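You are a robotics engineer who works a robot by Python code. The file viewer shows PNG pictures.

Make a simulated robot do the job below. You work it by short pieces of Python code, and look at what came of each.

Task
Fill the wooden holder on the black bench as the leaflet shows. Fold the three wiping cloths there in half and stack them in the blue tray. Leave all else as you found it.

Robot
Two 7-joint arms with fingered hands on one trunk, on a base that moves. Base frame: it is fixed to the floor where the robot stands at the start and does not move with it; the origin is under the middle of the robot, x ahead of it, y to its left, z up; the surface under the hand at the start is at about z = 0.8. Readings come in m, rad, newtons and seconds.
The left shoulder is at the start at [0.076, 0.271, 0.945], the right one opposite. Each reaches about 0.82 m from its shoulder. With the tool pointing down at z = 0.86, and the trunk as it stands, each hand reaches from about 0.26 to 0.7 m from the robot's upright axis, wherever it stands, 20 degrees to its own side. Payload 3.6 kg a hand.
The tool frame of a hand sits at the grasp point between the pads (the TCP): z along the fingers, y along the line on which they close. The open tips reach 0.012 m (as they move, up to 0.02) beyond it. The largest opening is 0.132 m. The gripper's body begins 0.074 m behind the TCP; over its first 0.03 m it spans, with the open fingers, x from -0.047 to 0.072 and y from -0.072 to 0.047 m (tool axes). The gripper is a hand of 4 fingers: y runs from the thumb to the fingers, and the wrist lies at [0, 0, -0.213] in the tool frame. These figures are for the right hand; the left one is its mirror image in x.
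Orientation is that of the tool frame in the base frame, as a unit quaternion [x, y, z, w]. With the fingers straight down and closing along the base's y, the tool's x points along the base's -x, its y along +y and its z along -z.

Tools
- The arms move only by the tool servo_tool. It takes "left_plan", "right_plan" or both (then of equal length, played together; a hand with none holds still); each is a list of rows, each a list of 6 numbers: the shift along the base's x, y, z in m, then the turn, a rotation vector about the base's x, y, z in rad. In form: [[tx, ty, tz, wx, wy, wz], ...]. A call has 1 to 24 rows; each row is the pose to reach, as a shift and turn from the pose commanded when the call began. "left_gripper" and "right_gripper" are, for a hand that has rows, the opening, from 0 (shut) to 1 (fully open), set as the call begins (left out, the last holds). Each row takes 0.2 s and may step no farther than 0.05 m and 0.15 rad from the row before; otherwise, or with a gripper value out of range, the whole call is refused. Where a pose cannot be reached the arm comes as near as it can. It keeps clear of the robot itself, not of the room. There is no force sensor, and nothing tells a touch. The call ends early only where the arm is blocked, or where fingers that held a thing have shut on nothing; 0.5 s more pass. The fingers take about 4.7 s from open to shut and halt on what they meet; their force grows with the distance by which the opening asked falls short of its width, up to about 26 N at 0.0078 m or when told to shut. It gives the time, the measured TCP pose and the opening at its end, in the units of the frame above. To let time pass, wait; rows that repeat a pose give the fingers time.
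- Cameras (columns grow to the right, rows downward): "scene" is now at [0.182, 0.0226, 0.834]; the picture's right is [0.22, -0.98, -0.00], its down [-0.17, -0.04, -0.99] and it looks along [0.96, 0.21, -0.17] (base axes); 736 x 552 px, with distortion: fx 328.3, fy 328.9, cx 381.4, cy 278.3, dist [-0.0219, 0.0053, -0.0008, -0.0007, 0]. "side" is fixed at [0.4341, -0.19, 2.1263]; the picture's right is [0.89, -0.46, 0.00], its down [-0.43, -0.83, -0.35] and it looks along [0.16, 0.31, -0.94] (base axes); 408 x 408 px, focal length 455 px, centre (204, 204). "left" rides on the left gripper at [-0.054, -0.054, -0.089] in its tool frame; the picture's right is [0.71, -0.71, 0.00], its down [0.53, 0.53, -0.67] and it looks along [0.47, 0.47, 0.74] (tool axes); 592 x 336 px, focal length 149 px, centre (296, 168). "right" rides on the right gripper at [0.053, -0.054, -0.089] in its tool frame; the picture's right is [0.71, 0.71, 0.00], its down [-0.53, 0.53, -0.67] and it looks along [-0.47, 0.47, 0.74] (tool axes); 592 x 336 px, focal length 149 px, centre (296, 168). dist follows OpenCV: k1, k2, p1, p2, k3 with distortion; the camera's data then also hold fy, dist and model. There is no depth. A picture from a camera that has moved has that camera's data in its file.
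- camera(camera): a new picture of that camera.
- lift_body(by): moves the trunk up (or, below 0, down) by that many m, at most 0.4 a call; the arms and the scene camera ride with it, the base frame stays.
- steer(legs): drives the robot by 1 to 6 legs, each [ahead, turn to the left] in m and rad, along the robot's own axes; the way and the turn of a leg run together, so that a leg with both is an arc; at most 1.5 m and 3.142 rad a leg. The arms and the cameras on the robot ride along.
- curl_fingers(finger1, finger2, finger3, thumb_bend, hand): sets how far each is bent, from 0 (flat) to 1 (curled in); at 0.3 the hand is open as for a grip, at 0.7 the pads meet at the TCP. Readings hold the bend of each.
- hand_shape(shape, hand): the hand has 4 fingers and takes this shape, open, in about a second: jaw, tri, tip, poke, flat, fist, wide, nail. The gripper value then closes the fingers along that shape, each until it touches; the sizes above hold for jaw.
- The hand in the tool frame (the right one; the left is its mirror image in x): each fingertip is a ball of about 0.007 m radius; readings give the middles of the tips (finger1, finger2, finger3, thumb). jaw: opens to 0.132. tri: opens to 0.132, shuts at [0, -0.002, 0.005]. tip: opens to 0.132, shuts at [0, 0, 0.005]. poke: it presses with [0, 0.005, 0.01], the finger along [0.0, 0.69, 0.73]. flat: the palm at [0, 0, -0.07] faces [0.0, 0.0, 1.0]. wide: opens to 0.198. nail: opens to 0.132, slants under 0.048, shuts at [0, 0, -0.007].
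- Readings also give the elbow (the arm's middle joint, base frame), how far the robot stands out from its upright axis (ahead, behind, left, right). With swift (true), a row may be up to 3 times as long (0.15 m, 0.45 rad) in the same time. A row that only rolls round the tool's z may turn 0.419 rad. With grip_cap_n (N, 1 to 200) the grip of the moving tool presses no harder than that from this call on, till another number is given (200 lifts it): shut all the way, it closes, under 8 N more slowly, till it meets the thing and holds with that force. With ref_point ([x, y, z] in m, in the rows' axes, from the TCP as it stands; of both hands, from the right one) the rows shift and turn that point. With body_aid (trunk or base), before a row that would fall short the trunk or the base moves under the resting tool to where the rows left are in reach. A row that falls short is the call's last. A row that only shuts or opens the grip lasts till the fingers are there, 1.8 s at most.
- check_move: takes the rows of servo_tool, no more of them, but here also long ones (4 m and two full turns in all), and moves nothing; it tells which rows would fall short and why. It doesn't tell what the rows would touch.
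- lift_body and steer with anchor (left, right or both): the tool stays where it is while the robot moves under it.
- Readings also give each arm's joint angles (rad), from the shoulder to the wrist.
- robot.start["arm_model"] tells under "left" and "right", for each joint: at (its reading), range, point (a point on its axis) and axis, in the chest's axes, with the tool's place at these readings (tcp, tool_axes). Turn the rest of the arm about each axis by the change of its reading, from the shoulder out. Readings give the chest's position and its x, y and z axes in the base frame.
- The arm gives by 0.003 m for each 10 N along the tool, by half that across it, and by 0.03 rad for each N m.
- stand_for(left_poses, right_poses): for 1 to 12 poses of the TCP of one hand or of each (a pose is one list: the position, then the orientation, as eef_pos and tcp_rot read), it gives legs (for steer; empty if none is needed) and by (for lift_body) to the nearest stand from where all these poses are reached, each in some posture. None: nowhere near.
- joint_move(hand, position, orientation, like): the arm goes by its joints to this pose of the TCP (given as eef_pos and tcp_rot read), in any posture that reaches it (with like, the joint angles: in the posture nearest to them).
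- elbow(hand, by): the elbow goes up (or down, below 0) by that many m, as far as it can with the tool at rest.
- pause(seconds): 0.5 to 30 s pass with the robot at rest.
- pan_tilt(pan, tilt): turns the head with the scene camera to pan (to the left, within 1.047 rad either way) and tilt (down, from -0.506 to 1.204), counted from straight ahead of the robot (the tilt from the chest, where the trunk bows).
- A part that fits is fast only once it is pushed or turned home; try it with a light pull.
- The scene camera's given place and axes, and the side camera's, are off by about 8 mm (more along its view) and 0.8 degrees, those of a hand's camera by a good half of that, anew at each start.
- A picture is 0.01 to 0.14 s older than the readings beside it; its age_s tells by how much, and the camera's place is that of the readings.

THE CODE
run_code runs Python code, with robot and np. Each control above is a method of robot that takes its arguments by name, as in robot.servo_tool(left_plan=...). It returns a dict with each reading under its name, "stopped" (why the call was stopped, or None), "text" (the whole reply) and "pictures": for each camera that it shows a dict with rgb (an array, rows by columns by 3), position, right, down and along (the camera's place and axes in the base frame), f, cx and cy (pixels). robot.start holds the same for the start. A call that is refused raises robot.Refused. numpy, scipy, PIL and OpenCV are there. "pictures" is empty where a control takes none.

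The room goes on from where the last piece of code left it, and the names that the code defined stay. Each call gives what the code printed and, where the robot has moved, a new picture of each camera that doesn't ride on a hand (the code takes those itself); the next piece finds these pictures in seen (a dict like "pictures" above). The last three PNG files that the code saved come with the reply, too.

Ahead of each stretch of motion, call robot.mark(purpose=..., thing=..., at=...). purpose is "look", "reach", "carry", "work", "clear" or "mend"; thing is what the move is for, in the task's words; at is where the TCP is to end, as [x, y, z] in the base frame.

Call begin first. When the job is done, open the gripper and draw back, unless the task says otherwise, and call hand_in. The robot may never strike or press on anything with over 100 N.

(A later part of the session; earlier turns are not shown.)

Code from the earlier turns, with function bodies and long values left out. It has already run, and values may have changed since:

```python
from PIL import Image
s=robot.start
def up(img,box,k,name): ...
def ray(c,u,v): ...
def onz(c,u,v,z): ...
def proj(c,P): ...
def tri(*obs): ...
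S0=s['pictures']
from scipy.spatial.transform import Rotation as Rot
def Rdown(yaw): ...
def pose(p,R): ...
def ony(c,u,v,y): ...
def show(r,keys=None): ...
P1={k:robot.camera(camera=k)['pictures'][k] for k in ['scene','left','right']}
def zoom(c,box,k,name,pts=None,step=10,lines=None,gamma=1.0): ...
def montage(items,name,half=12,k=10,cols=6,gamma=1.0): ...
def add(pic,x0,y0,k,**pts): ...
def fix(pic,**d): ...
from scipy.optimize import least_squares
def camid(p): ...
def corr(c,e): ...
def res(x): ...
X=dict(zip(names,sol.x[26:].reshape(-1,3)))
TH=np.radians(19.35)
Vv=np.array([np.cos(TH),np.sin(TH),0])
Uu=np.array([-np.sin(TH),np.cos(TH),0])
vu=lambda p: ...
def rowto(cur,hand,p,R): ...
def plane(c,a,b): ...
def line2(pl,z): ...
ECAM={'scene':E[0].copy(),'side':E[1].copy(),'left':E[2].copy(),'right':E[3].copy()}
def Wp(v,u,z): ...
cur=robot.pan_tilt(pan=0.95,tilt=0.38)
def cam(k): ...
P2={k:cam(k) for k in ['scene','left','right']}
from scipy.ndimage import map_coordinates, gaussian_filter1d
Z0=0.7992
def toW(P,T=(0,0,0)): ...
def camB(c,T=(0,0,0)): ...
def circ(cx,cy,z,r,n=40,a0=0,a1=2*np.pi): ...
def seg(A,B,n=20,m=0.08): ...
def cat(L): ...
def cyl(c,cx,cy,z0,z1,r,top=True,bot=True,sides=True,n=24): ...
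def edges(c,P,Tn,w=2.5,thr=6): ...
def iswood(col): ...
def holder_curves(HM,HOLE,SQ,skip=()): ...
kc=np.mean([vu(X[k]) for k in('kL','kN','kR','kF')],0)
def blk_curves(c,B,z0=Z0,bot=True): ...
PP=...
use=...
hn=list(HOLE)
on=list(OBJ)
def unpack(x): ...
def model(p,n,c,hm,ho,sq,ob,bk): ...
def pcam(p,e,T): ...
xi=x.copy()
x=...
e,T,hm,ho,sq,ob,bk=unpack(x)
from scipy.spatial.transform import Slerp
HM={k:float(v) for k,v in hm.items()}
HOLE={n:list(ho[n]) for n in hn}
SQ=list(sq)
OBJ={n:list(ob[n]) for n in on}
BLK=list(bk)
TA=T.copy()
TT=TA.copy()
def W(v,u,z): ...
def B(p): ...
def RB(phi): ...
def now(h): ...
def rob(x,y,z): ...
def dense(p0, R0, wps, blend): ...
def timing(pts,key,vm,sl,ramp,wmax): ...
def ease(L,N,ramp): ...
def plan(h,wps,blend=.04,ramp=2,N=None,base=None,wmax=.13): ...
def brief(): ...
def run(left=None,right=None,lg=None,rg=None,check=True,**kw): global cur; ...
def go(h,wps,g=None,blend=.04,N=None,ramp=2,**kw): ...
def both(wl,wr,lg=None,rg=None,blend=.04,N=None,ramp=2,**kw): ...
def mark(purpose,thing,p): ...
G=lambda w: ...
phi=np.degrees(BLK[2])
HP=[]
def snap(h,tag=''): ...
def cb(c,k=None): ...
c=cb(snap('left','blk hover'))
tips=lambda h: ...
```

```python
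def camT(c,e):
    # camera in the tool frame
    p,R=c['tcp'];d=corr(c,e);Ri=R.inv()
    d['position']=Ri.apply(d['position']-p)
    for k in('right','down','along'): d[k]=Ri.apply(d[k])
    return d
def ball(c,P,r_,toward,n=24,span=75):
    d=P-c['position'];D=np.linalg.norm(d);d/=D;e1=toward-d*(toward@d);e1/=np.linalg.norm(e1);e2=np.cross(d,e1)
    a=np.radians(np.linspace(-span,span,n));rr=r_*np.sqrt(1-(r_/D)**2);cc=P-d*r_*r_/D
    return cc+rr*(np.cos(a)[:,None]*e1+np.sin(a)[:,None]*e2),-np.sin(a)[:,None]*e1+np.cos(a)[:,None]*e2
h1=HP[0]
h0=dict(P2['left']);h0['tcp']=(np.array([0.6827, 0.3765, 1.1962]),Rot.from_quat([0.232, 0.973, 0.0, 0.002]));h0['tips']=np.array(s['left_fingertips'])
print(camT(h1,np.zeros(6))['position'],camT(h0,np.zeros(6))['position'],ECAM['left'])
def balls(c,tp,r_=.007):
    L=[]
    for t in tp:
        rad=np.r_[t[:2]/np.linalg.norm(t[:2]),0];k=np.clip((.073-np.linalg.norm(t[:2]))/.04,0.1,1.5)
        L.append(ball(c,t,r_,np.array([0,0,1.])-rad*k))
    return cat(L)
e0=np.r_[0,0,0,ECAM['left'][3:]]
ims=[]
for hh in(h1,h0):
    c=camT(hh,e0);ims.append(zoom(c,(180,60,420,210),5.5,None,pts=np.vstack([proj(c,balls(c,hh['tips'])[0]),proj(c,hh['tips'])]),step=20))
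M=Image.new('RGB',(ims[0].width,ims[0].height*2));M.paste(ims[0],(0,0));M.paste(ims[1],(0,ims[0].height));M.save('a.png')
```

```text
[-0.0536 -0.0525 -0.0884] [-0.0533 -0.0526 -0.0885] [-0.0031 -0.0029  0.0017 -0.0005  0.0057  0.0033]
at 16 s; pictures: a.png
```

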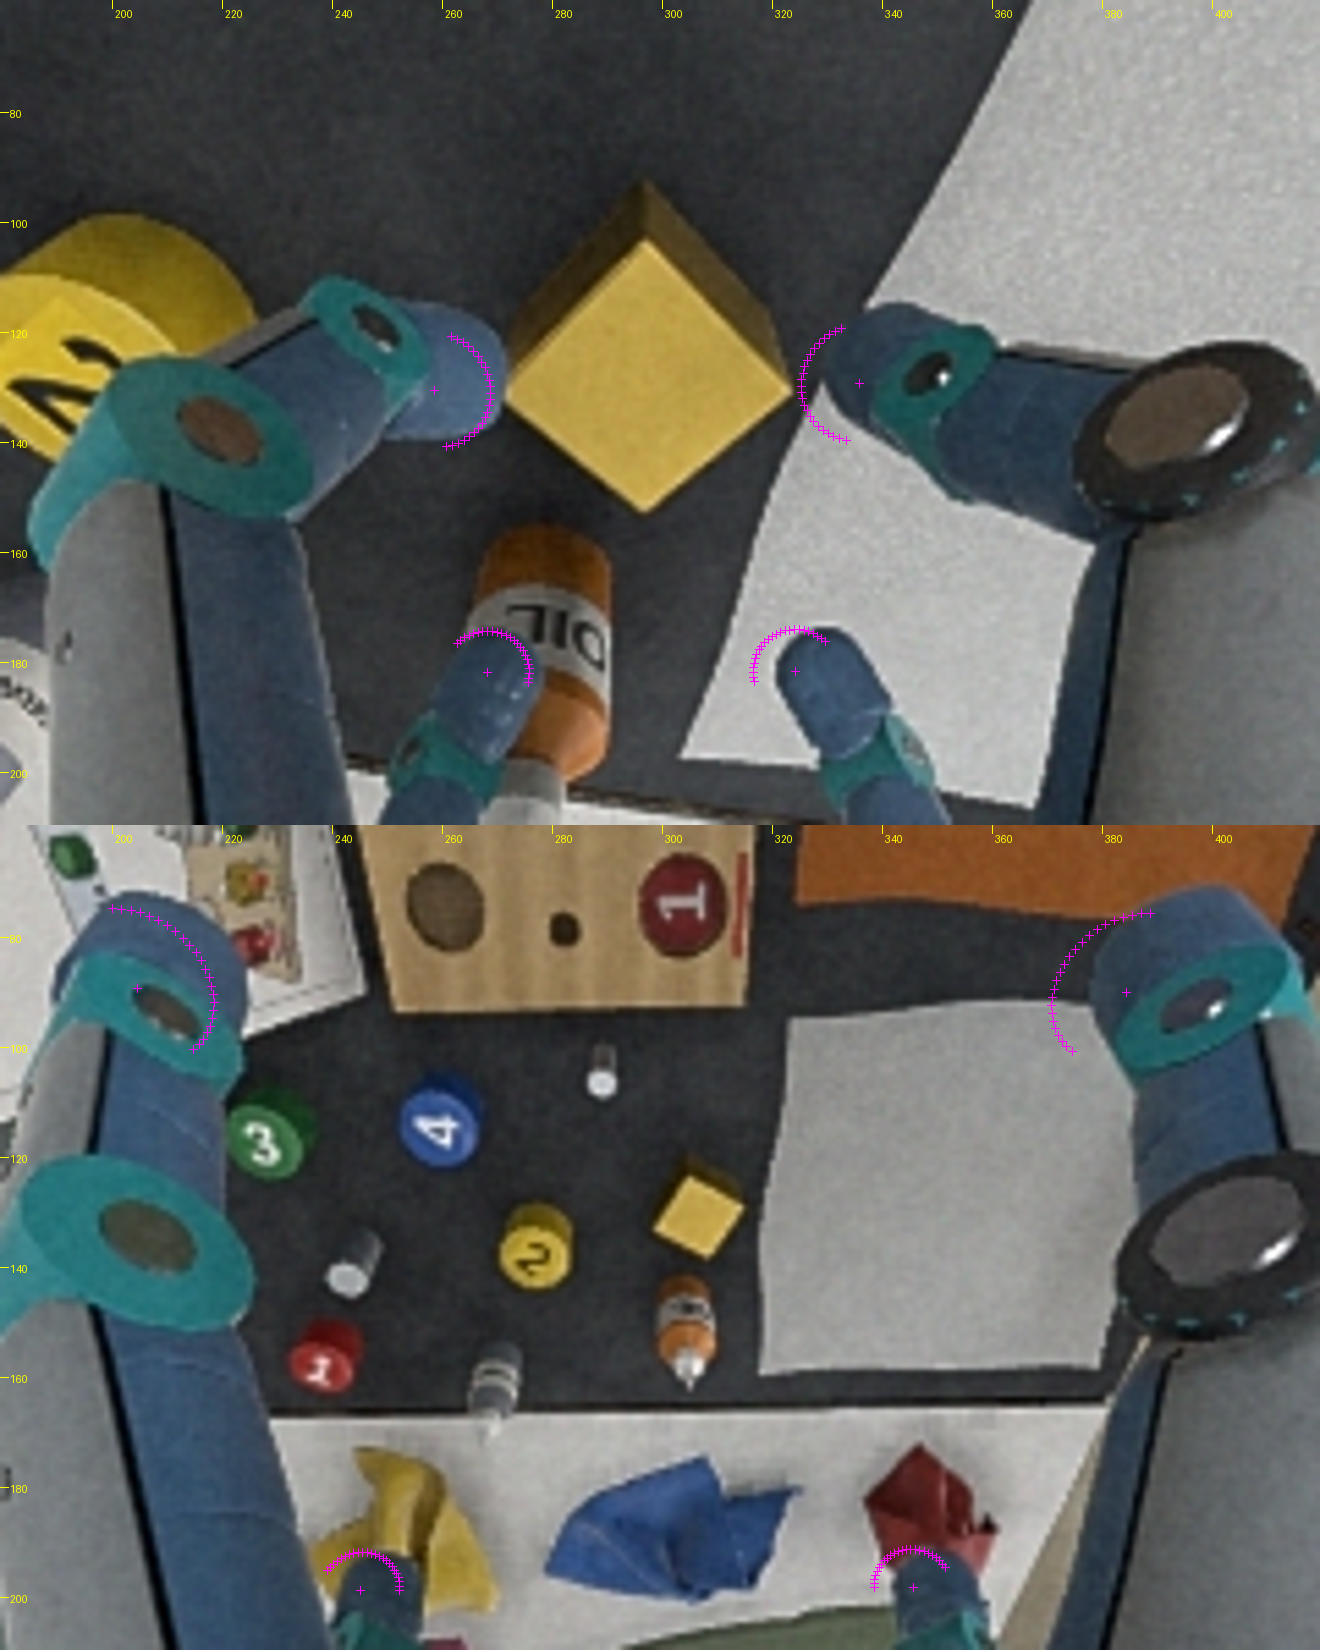

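```python
def robust(r): return np.sign(r)*np.sqrt(2*np.log1p(r*r/2))
def isblue(col):
    r,g,b=col.T; return (b>r*1.25)&(b>g*1.08)&(g>r*1.1)
def fit_mount(pics,e_init,free_rot=.004):
    x=np.r_[e_init,.0073]
    for it in range(5):
        ED=[]
        for hh in pics:
            c=camT(hh,x[:6]);q,nn,ok,ca,cb_=edges(c,*balls(c,hh['tips'],x[6]),w=4 if it<2 else 2,thr=3);ED.append((q,nn,ok&(isblue(ca)|isblue(cb_))))
        def rs(x):
            r=[]
            for hh,(q,nn,ok) in zip(pics,ED):
                c=camT(hh,x[:6]);r.append(robust(((proj(c,balls(c,hh['tips'],x[6])[0])-q)*nn).sum(1)[ok]/1.0)/2)
            return np.r_[np.concatenate(r),(x[3:6]-e_init[3:])/free_rot,x[:3]/.004,(x[6]-.0073)/.0003]
        so=least_squares(rs,x,x_scale=.001);x=so.x
    return x,np.sqrt(np.mean(so.fun**2))
xm,rm=fit_mount([h1,h0],np.r_[-.003,-.001,.001,ECAM['left'][3:]]);print(xm,rm)
ims=[]
for hh in(h1,h0):
    c=camT(hh,xm[:6]);ims.append(zoom(c,(180,60,420,210),4,None,pts=np.vstack([proj(c,balls(c,hh['tips'],xm[6])[0]),proj(c,hh['tips'])]),step=20))
M=Image.new('RGB',(ims[0].width,ims[0].height*2));M.paste(ims[0],(0,0));M.paste(ims[1],(0,ims[0].height));M.save('a.png')
def fit_edges(cams,fn,x0,sig,w=(4,3,2,1.5),thr=4,filt=None):
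    # fn(c,x)->curves ; cams: list of cameras
    x=np.array(x0,float);x0=x.copy()
    for ww in w:
        ED=[]
        for c in cams:
            q,nn,ok,ca,cb_=edges(c,*fn(c,x),w=ww,thr=thr)
            if filt: ok&=filt(ca,cb_)
            ED.append((q,nn,ok))
        def rs(x):
            return np.r_[np.concatenate([robust(((proj(c,fn(c,x)[0])-q)*nn).sum(1)[ok]/(.15*ww+.1)) for c,(q,nn,ok) in zip(cams,ED)]),(x-x0)/np.array(sig)]
        so=least_squares(rs,x,x_scale=np.array(sig));x=so.x
    sd=np.sqrt(np.diag(np.linalg.inv(so.jac.T@so.jac)))
    return x,dict(n=[int(e[2].sum()) for e in ED],rms=round(float(np.sqrt(np.mean(so.fun**2))),2),sd=sd)
for ee in(ECAM['left'],xm[:6]):
    c=camB(corr(h1,ee),TT)
    xb,inf=fit_edges([c],lambda c,x:blk_curves(c,[x[0],x[1],x[2],x[4],x[5]],z0=x[3]),[BLK[0],BLK[1],BLK[2],Z0,.0197,.0348],[.005,.005,.05,.003,.0002,.0005])
    print(xb,np.degrees(xb[2]),inf)
```

```text
[-0.0026  0.0007  0.0025  0.0011  0.0042  0.0038  0.0071] 0.33146813347050963
[ 0.7436  0.2906 -0.5295  0.7991  0.0196  0.0352] -30.336210976620787 {'n': [53], 'rms': 0.6, 'sd': array([0.0002, 0.0006, 0.0063, 0.0013, 0.0002, 0.0004])}
[ 0.7426  0.2935 -0.5307  0.8006  0.0196  0.0352] -30.408812968940463 {'n': [53], 'rms': 0.6, 'sd': array([0.0002, 0.0006, 0.0063, 0.0013, 0.0002, 0.0004])}
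at 16 s; pictures: a.png
```

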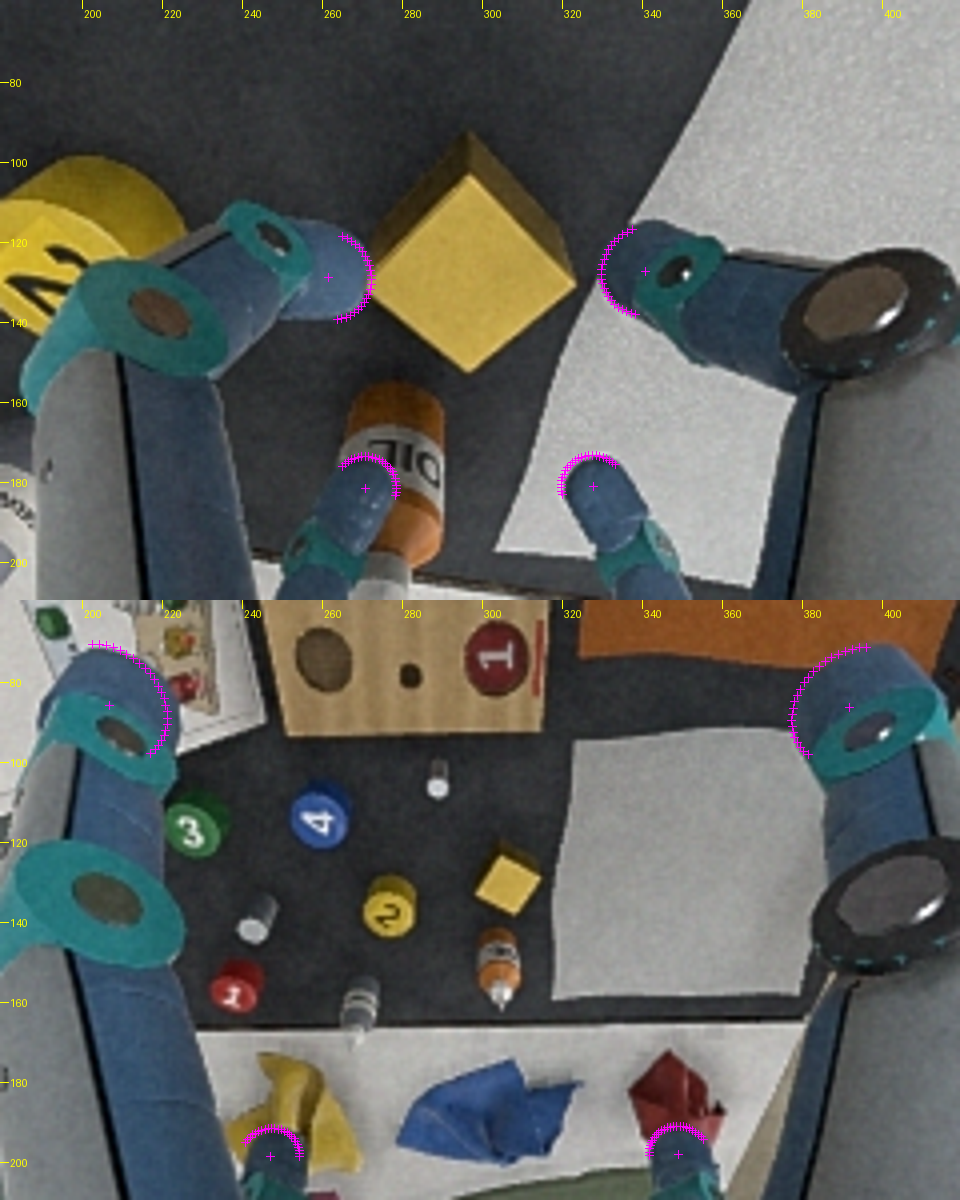

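```python
ECAM['left']=xm[:6].copy()
def grip(h,g,cap=None,n=1):
    global cur
    kw={h+'_plan':[[0]*6]*n,h+'_gripper':float(g)}
    if cap: kw['grip_cap_n']=cap
    cur=robot.servo_tool(**kw);return cur
go('left',[(W(.7426,.2935,.8318),RB(-30.4),.016)],g=G(.052))
brief()
grip('left',0,cap=20);brief();print(cur['left_fingertips'])
h=snap('left','blk grip');c=cb(h)
zoom(c,(200,60,400,220),6,'a.png',pts=proj(c,blk_curves(c,[.7426,.2935,-.53,.0196,.0352],z0=.8006)[0]),step=20)
```

```text
left vuz [0.7424 0.294  0.8314] phi -30.6 zaxis [-0.004  0.002 -1.   ] w 0.0502 q [1.285, 2.072, -1.868, 2.41, -1.74, 0.935, -0.71]
right vuz [ 0.2725 -0.3695  1.0413] phi -45.6 zaxis [ 0.005  0.004 -1.   ] w 0.1319 q [1.663, 1.562, -1.276, 2.121, 1.958, -1.611, -0.639]
t 18.2 stopped None chest [0.2016, 0.1951, 1.1123]
left vuz [0.7428 0.2938 0.8311] phi -30.6 zaxis [-0.003 -0.001 -1.   ] w 0.037 q [1.285, 2.072, -1.869, 2.41, -1.74, 0.934, -0.709]
right vuz [ 0.2727 -0.3696  1.0412] phi -45.6 zaxis [ 0.003  0.005 -1.   ] w 0.1319 q [1.663, 1.562, -1.276, 2.121, 1.958, -1.611, -0.639]
t 19.5 stopped None chest [0.2018, 0.1951, 1.1123]
[[-0.025, -0.0001, 0.0053], [0.0005, 0.0232, 0.0051], [0.0215, -0.0006, 0.0049], [-0.0005, -0.0246, 0.0052]]
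at 20 s; pictures: scene, side, a.png
```

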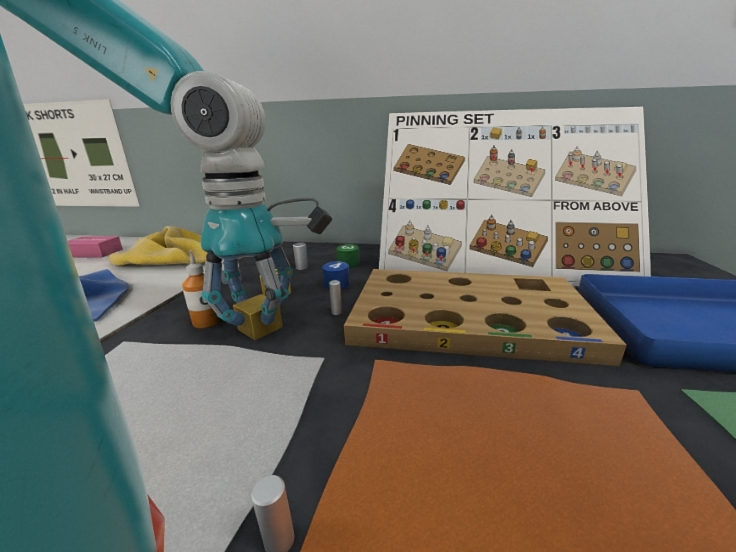

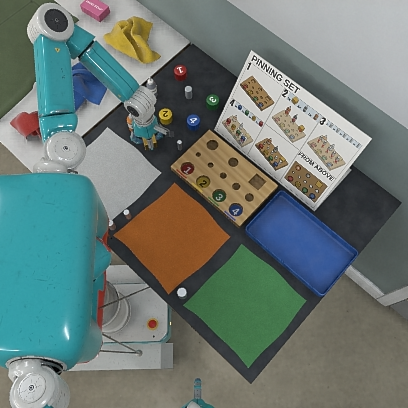

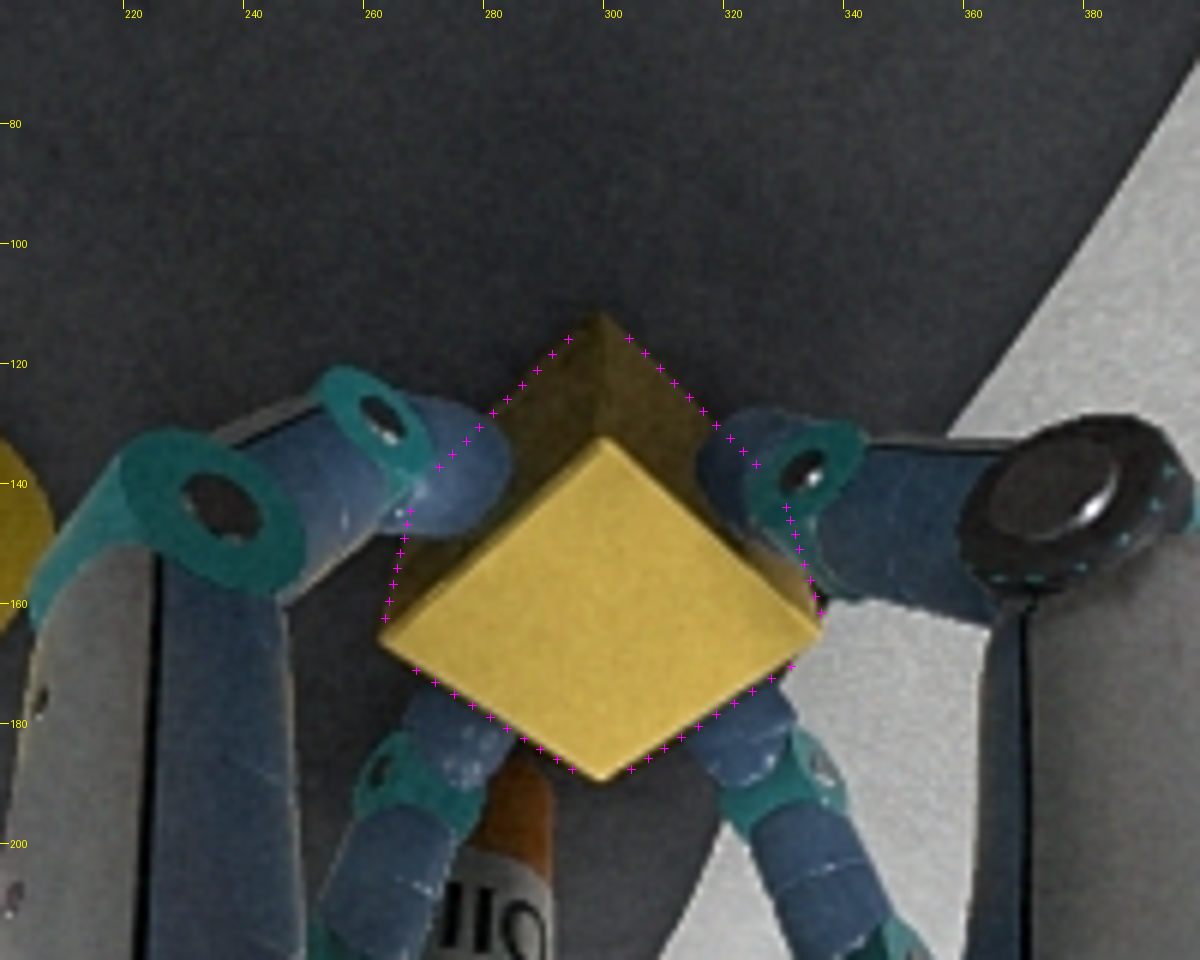

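```python
mark('carry','brass block to the square pocket of the holder',W(SQ[0],SQ[1],.841))
p=B(now('left')[0])
go('left',[(W(p[0],p[1],.905),RB(-30.4),.025),(W(SQ[0],SQ[1],.905),RB(0),.04),(W(SQ[0],SQ[1],.866),RB(0),.018)],blend=.03)
brief();print(cur['left_fingertips'])
h=snap('left','blk over');c=cb(h);sc=cb(cam('scene'),'scene')
p=B(now('left')[0]);Bk=[p[0],p[1],0,.0196,.0352]
zoom(c,(120,0,480,240),4,'a.png',pts=np.vstack([proj(c,blk_curves(c,Bk,z0=p[2]-.0305)[0]),proj(c,holder_curves(HM,HOLE,SQ)[0])]),step=20)
zoom(sc,(470,215,590,315),9,'b.png',pts=np.vstack([proj(sc,blk_curves(sc,Bk,z0=p[2]-.032)[0]),proj(sc,holder_curves(HM,HOLE,SQ)[0])]),step=20)
```

```text
left vuz [ 0.8674 -0.0589  0.8659] phi -0.2 zaxis [ 0.007  0.005 -1.   ] w 0.0367 q [1.553, 0.965, -1.663, 1.299, -1.34, 1.262, -0.182]
right vuz [ 0.2735 -0.3697  1.0412] phi -45.6 zaxis [ 0.003  0.005 -1.   ] w 0.1319 q [1.689, 1.564, -1.307, 2.121, 1.962, -1.602, -0.641]
t 23.9 stopped None chest [0.2024, 0.1949, 1.1123]
[[-0.025, -0.0001, 0.0053], [0.0005, 0.0232, 0.0051], [0.022, 0.0006, 0.0039], [-0.0005, -0.0246, 0.0052]]
at 24 s; pictures: scene, side, a.png, b.png
```

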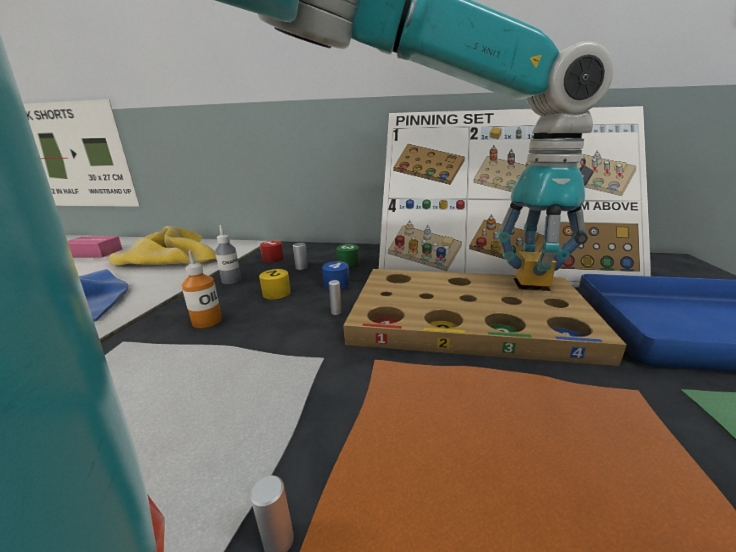

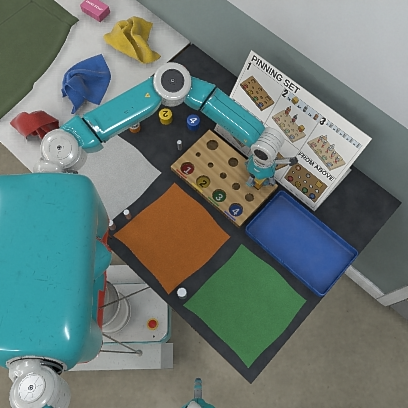

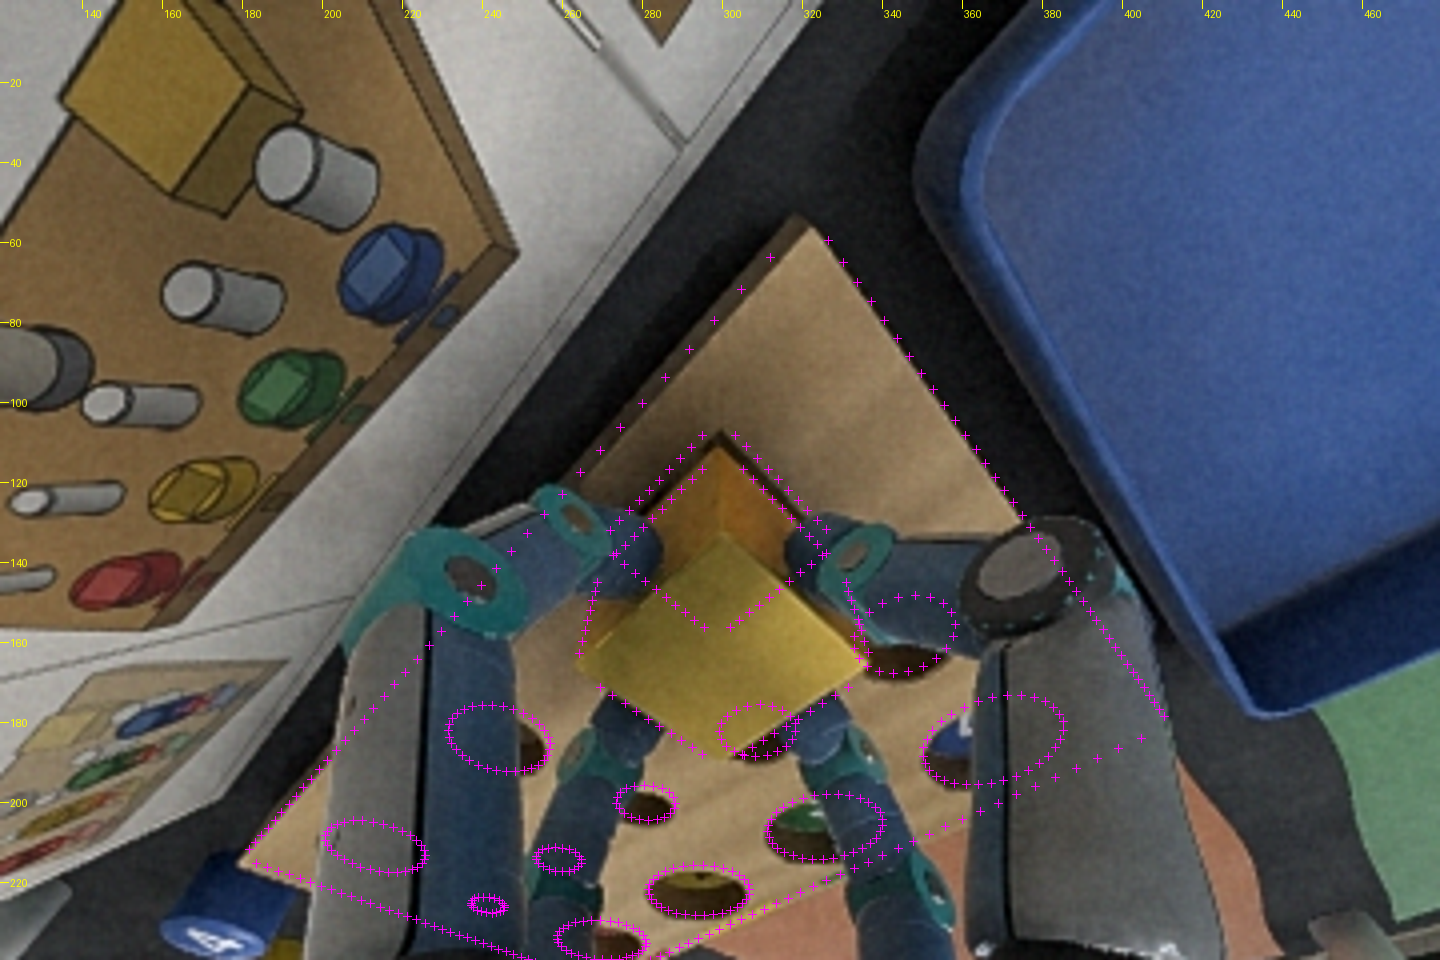

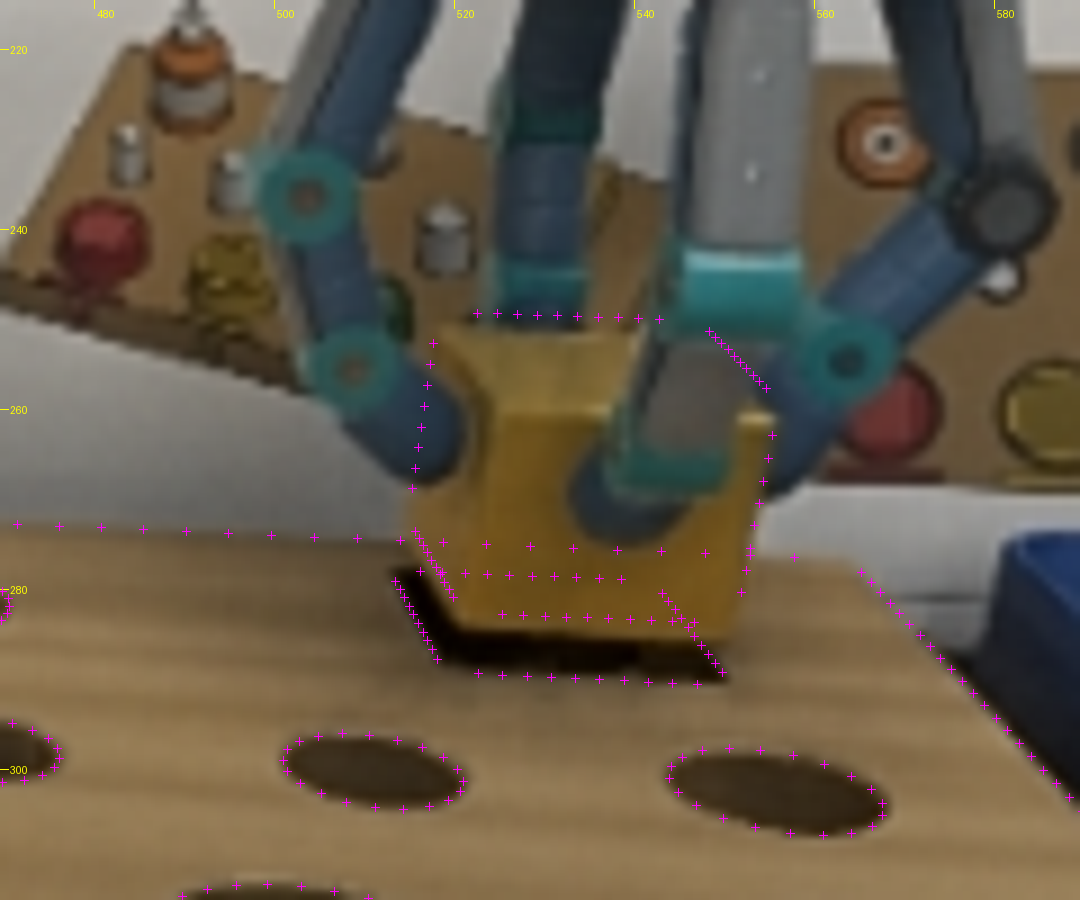

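```python
def moved(c,x):
    # small rigid shift (bench axes) and turn about the camera's own place
    d=dict(c);R=Rot.from_rotvec(x[3:6]);d['position']=c['position']+x[:3]
    for k in('right','down','along'): d[k]=R.apply(c[k])
    return d
def isfinger(col):
    r,g,b=col.T; return ((b>r*1.2)&(b>45))
def woodf(ca,cb_):
    la,lb=ca.sum(1),cb_.sum(1)
    return (iswood(ca)&~isfinger(cb_)&(abs(la-lb)>.3*la))|(iswood(cb_)&~isfinger(ca)&(abs(la-lb)>.3*lb))
def register(c,skip=(),sig=(.003,.003,.003,.005,.005,.008),w=(5,3,2,1.5,1.2),mask=None):
    x=np.zeros(6);P,Tn=holder_curves(HM,HOLE,SQ,skip);sig=np.array(sig)
    for ww in w:
        q,nn,ok,ca,cb_=edges(moved(c,x),P,Tn,w=ww,thr=4);ok&=woodf(ca,cb_)
        if mask is not None: ok&=mask(q)
        f=lambda x:np.r_[robust(((proj(moved(c,x),P)-q)*nn).sum(1)[ok]/(.15*ww+.1)),x/sig]
        so=least_squares(f,x,x_scale=sig);x=so.x
    d=moved(c,x);d['reg']=(x,int(ok.sum()),float(np.sqrt(np.mean(so.fun**2))),q[ok]);return d
def pr(d): x,n,rm,_=d['reg'];print('reg mm',(x[:3]*1e3).round(1),'deg',np.degrees(x[3:]).round(2),n,round(rm,2))
def tilted(fn,base,tx,ty):
    # curves tilted about the point base: the axis leans by tx,ty (per unit height)
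    P,Tn=fn;R=Rot.from_rotvec([-ty,tx,0]);return R.apply(P-base)+base,R.apply(Tn)
ch=register(c,skip=('e1',));pr(ch);cs=register(sc,skip=('e1',),w=(2,1.5,1.2));pr(cs)
def fb(c,x): return tilted(blk_curves(c,[x[0],x[1],x[3],x[6],x[7]],z0=x[2]),x[:3],x[4],x[5])
def yel(col):
    r,g,b=col.T; return (r>50)&(b<.5*r)
xb,inf=fit_edges([ch,cs],fb,[p[0],p[1],p[2]-.033,0,0,0,.0196,.0352],[.003,.003,.003,.02,.01,.01,.0002,.0004],w=(3,2,1.5,1.2),filt=lambda a,b:(yel(a)^yel(b)))
print(xb,inf,'off mm',(np.array(SQ[:2])-xb[:2])*1e3,'yaw',np.degrees(xb[3]),'gap',xb[2]-HM['zh'])
zoom(ch,(220,40,400,230),6,'a.png',pts=np.vstack([proj(ch,fb(ch,xb)[0]),proj(ch,holder_curves(HM,HOLE,SQ)[0])]),step=20)
zoom(cs,(500,240,570,300),12,'b.png',pts=np.vstack([proj(cs,fb(cs,xb)[0]),proj(cs,holder_curves(HM,HOLE,SQ)[0])]),step=20)
```

```text
reg mm [ 0.7 -0.6 -3.4] deg [0.02 0.31 0.2 ] 140 0.71
reg mm [-0.1 -0.1 -0.5] deg [ 0.05 -0.08 -0.02] 396 0.65
[ 0.868  -0.0592  0.8308  0.0101 -0.0043 -0.0065  0.0197  0.0356] {'n': [39, 35], 'rms': 0.65, 'sd': array([0.0001, 0.0001, 0.0001, 0.0052, 0.0065, 0.0056, 0.0001, 0.0002])} off mm [0.1619 0.3495] yaw 0.578546765785592 gap 0.006675882941023281
at 24 s; pictures: a.png, b.png
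```

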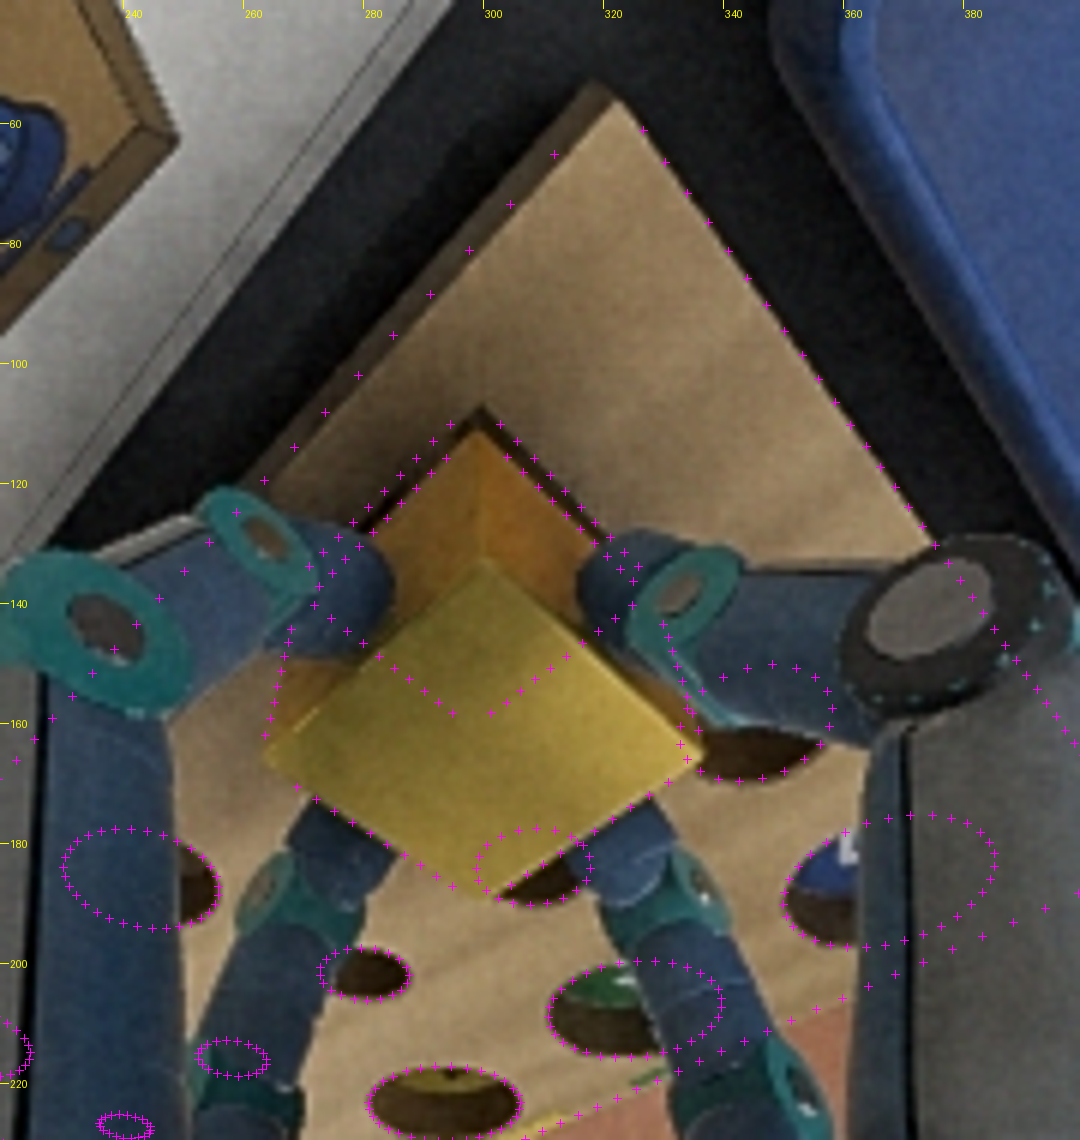

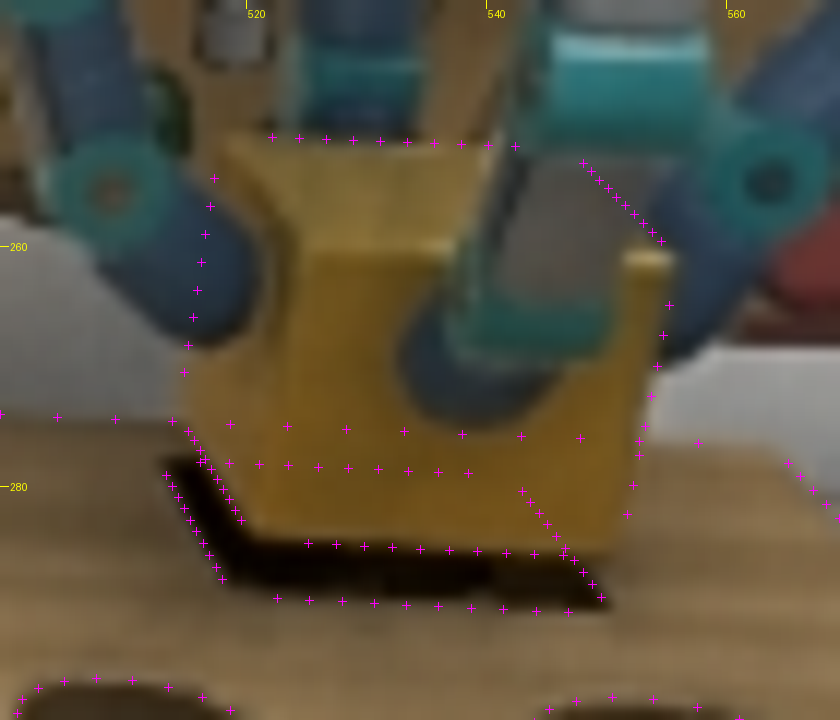

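```python
def dB(d): return Rot.from_euler('z',TH+TT[2]).apply(np.array(d,float))
def rel(h,steps,g=None,blend=.01,N=None,ramp=1.5,**kw):
    # steps: (shift in bench axes, turn rotvec in bench axes or None, vmax), all from the start
    p,R=now(h)
    return go(h,[(p+dB(d),(Rot.from_rotvec(dB(w)) if w is not None else Rot.identity())*R,v) for d,w,v in steps],g=g,blend=blend,N=N,ramp=ramp,**kw)
rel('left',[([.0002,.0003,-.003],[0,0,-.004],.004),([.0002,.0003,-.020],[0,0,-.004],.004)],blend=.002)
brief();print(cur['left_fingertips'])
h=snap('left','blk in');ch=register(cb(h),skip=('e1','SQ'));pr(ch);cs=register(cb(cam('scene'),'scene'),skip=('e1','SQ'),w=(2,1.5,1.2));pr(cs)
xe=xb+np.r_[.0002,.0003,-.02,0,0,0,0,0]
zoom(ch,(220,60,400,220),5,'a.png',pts=np.vstack([proj(ch,fb(ch,xe)[0]),proj(ch,holder_curves(HM,HOLE,SQ)[0])]),step=20)
zoom(cs,(495,240,575,305),10,'b.png',pts=np.vstack([proj(cs,fb(cs,xe)[0])]),step=20)
```

```text
left vuz [ 0.8679 -0.0581  0.8466] phi -0.2 zaxis [ 0.005  0.005 -1.   ] w 0.0369 q [1.52, 0.948, -1.669, 1.283, -1.354, 1.23, -0.185]
right vuz [ 0.2733 -0.3697  1.0412] phi -45.6 zaxis [ 0.003  0.005 -1.   ] w 0.1319 q [1.689, 1.564, -1.307, 2.121, 1.962, -1.602, -0.641]
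t 25.8 stopped None chest [0.2022, 0.1949, 1.1123]
[[-0.025, -0.0001, 0.0053], [0.0005, 0.0232, 0.0051], [0.022, 0.0006, 0.0039], [-0.0005, -0.0246, 0.0052]]
reg mm [-0.1 -0.7 -3.2] deg [0.07 0.06 0.13] 137 0.7
reg mm [-0.2 -0.1 -0.7] deg [ 0.04 -0.12 -0.02] 376 0.62
at 26 s; pictures: scene, side, a.png, b.png
```

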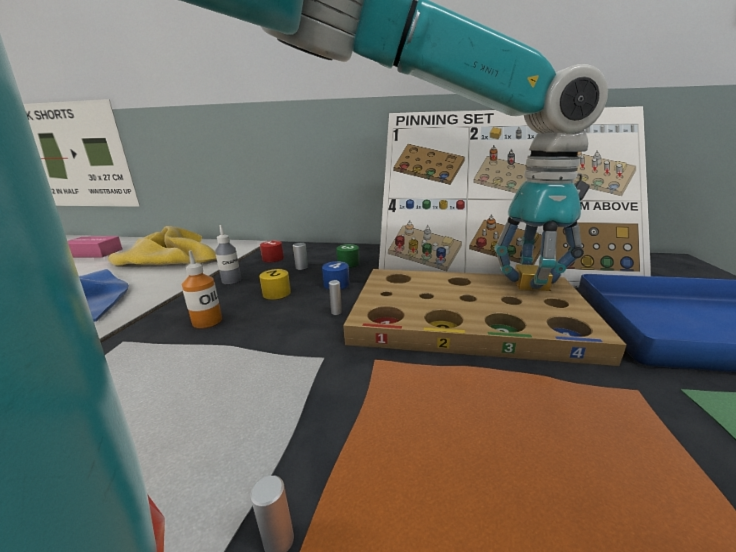

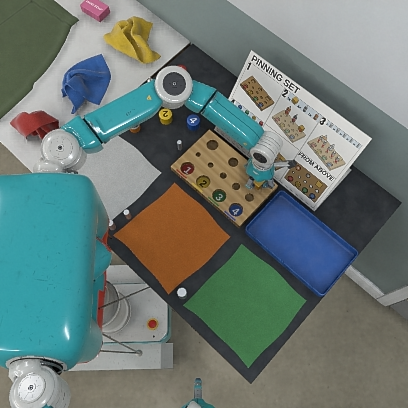

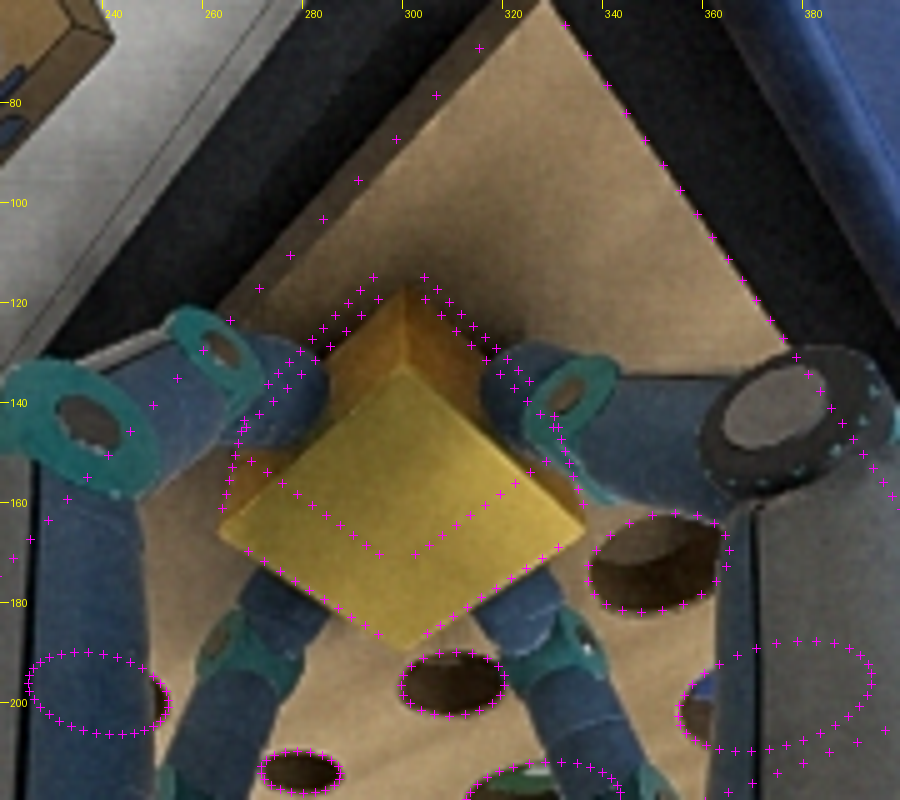

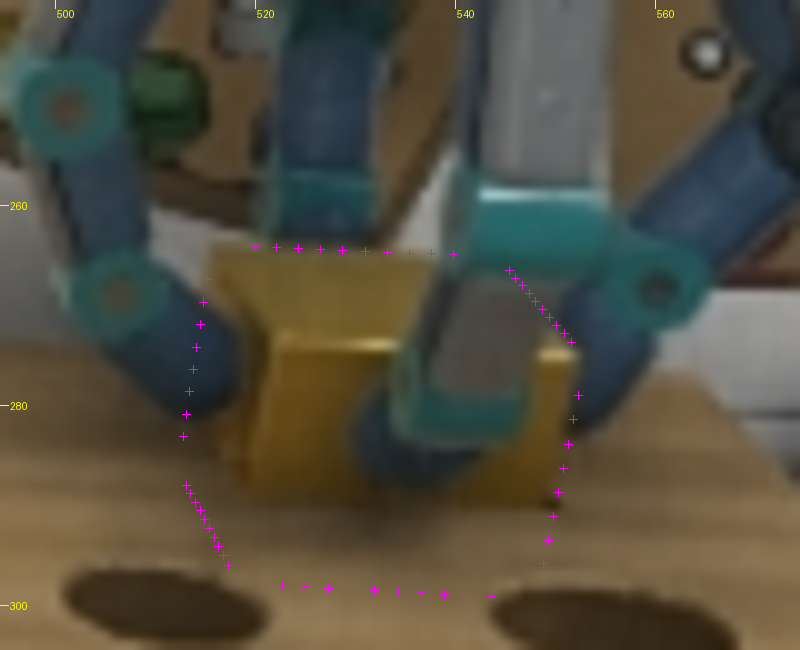

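```python
p=B(now('left')[0])
mark('clear','brass block',W(p[0],p[1],.88))
grip('left',G(.056))
o=OBJ['grey']
mark('reach','grey bottle',W(o[0],o[1],.849))
go('left',[(W(p[0],p[1],.905),RB(0),.025),(W(.875,.2,.945),RB(-25),.045),(W(o[0],o[1],.945),RB(-45),.045),(W(o[0],o[1],.888),RB(-45),.02)],blend=.04)
brief()
h=snap('left','grey hover');c=cb(h);cs=register(cb(cam('scene'),'scene'),skip=('e1','SQ'),w=(2,1.5,1.2));pr(cs)
xk,inf=fit_edges([cs],lambda c,x:blk_curves(c,[SQ[0],SQ[1],0,.0197,.0354],z0=x[0],bot=False),[.809],[.004],w=(2,1.5),filt=lambda a,b:(yel(a)|yel(b)));print('block bottom',xk,inf)
zoom(c,(200,40,400,240),5,'a.png',pts=np.vstack([proj(c,cyl(c,o[0],o[1],Z0,Z0+.055,o[2],top=False)[0]),proj(c,[o[0],o[1],Z0+.098])]),step=20)
zoom(cs,(495,250,575,305),10,'b.png',pts=proj(cs,blk_curves(cs,[SQ[0],SQ[1],0,.0197,.0354],z0=xk[0],bot=False)[0]),step=20)
```

```text
left vuz [0.8827 0.4221 0.8887] phi -44.8 zaxis [-0.004  0.    -1.   ] w 0.0562 q [1.407, 2.187, -1.89, 1.782, -1.279, 1.108, -1.806]
right vuz [ 0.2728 -0.3694  1.0415] phi -45.6 zaxis [ 0.005  0.004 -1.   ] w 0.1319 q [1.688, 1.564, -1.309, 2.122, 1.958, -1.6, -0.641]
t 31.0 stopped None chest [0.2013, 0.1953, 1.1134]
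reg mm [-0.3  0.3 -0.8] deg [ 0.   -0.12 -0.04] 374 0.61
block bottom [0.8091] {'n': [27], 'rms': 0.87, 'sd': array([0.0002])}
at 31 s; pictures: scene, side, a.png, b.png
```

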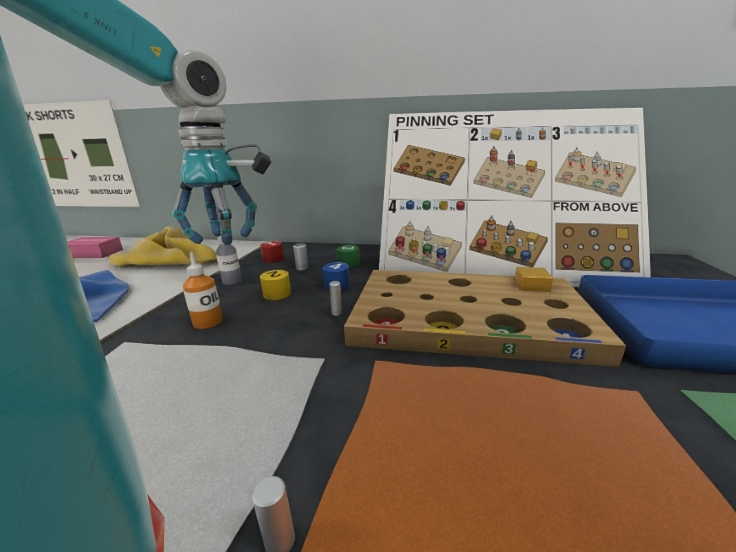

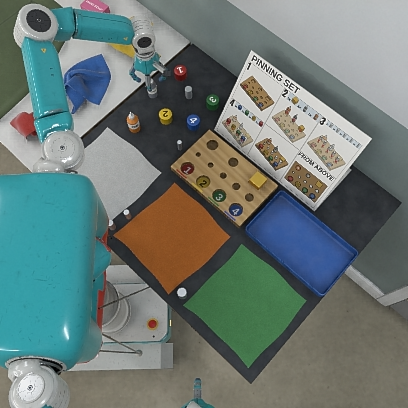

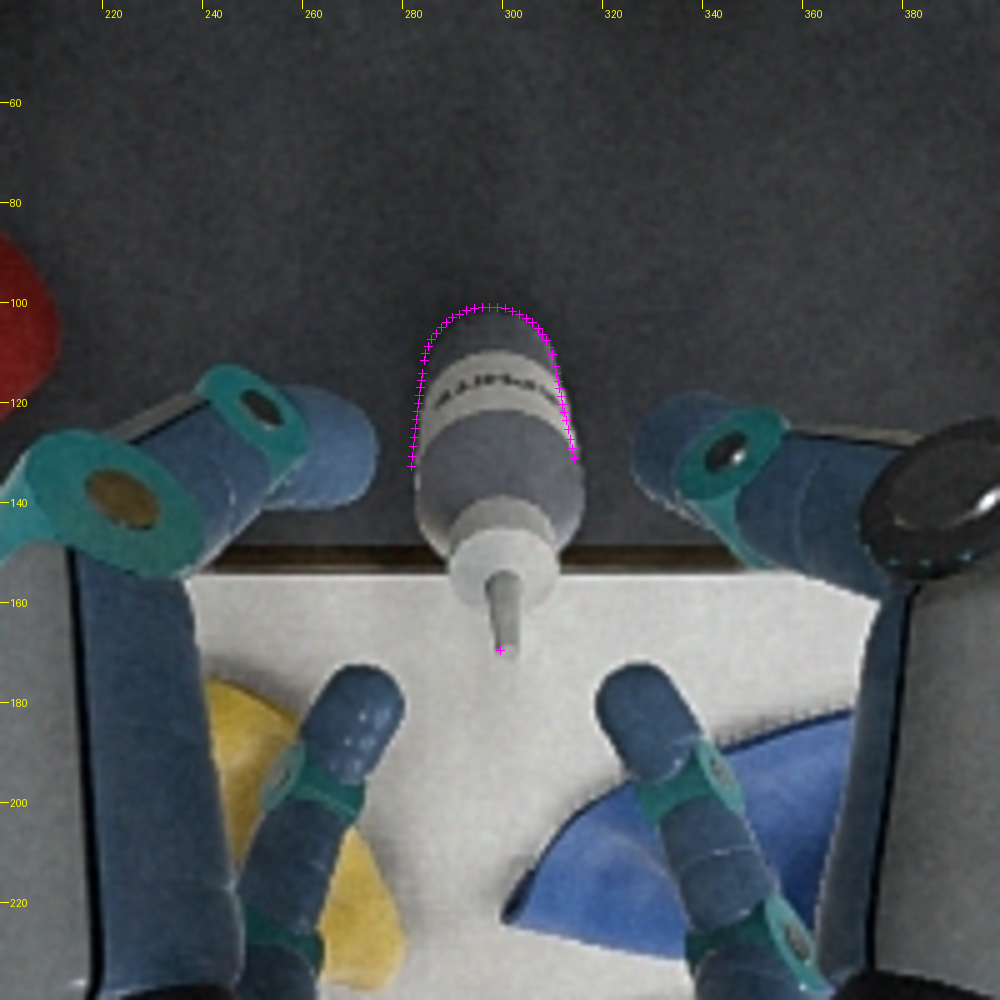

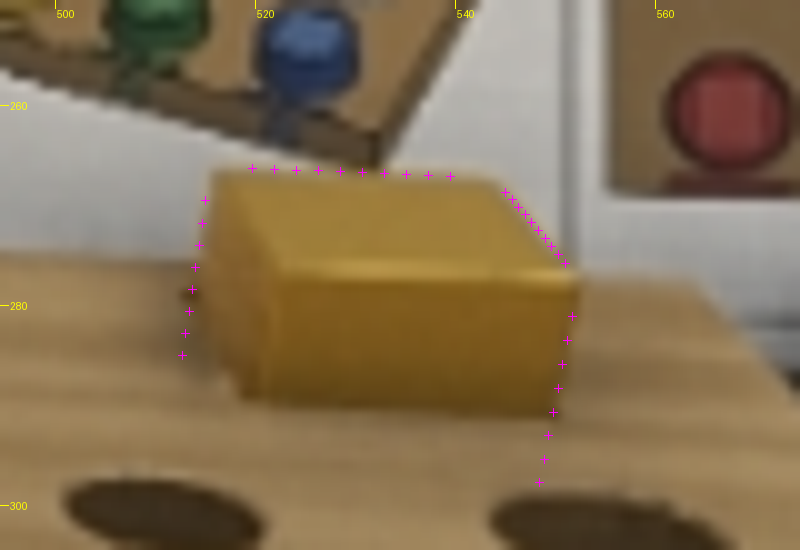

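```python
def ringarc(c,cx,cy,z,r_,n=16,f=.9,far=False):
    o=c['position'];az=np.arctan2(o[1]-cy,o[0]-cx);D=np.hypot(o[0]-cx,o[1]-cy);hh=np.arccos(min(r_/D,.99))*f
    if far: return circ(cx,cy,z,r_,n,az+np.pi-hh,az+np.pi+hh)
    return circ(cx,cy,z,r_,n,az-hh,az+hh)
def bottle(c,cx,cy,z0,r_,l0,l1,bot=True):
    L=[cyl(c,cx,cy,z0+(0 if bot else l0),z0+.054,r_,top=False,bot=bot),ringarc(c,cx,cy,z0+l0,r_),ringarc(c,cx,cy,z0+l1,r_)]
    return cat(L)
BOT={}
sc2=register(camB(corr(P2['scene'],ECAM['scene']),TA),w=(2,1.5,1.2));pr(sc2)
for n in('grey','oil'):
    o=OBJ[n]
    xo,inf=fit_edges([sc2],lambda c,x:bottle(c,x[0],x[1],Z0,x[2],x[3],x[4]),[o[0],o[1],o[2],.021,.047],[.001,.001,.001,.003,.003],w=(2,1.5,1.2),thr=2);print(n,xo,inf);BOT[n]=xo
ims=zoom(sc2,(170,215,260,335),8,'b.png',pts=np.vstack([proj(sc2,bottle(sc2,x[0],x[1],Z0,*x[2:])[0]) for x in BOT.values()]+[proj(sc2,[[x[0],x[1],Z0+.098] for x in BOT.values()])]),step=20)
x=BOT['grey']
xo,inf=fit_edges([c],lambda c,y:bottle(c,y[0],y[1],y[2],y[3],x[3],x[4],bot=False),[x[0],x[1],Z0+.002,x[2]-.0002],[.003,.003,.001,.0003],w=(3,2,1.5,1.2),thr=3);print(xo,inf)
print(onz(c,300.7,169.3,Z0+.002+.098),B(now('left')[0]))
zoom(c,(260,90,340,180),9,'a.png',pts=np.vstack([proj(c,bottle(c,*xo,x[3],x[4],bot=False)[0]),proj(c,[xo[0],xo[1],xo[2]+.098])]),step=20)
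```

```text
reg mm [-0.1 -0.5  0. ] deg [ 0.08 -0.01  0.02] 409 0.61
grey [0.8849 0.4227 0.0159 0.0238 0.0419] {'n': [68], 'rms': 0.67, 'sd': array([0.0003, 0.0002, 0.0001, 0.0002, 0.0005])}
oil [0.7501 0.3727 0.0183 0.021  0.0433] {'n': [58], 'rms': 0.81, 'sd': array([0.0002, 0.0002, 0.0001, 0.003 , 0.0002])}
[0.8821 0.4217 0.8004 0.016 ] {'n': [55], 'rms': 0.86, 'sd': array([0.0001, 0.0005, 0.0009, 0.0001])}
[0.8823 0.4191 0.8992] [0.8827 0.4221 0.8887]
at 31 s; pictures: b.png, a.png
```

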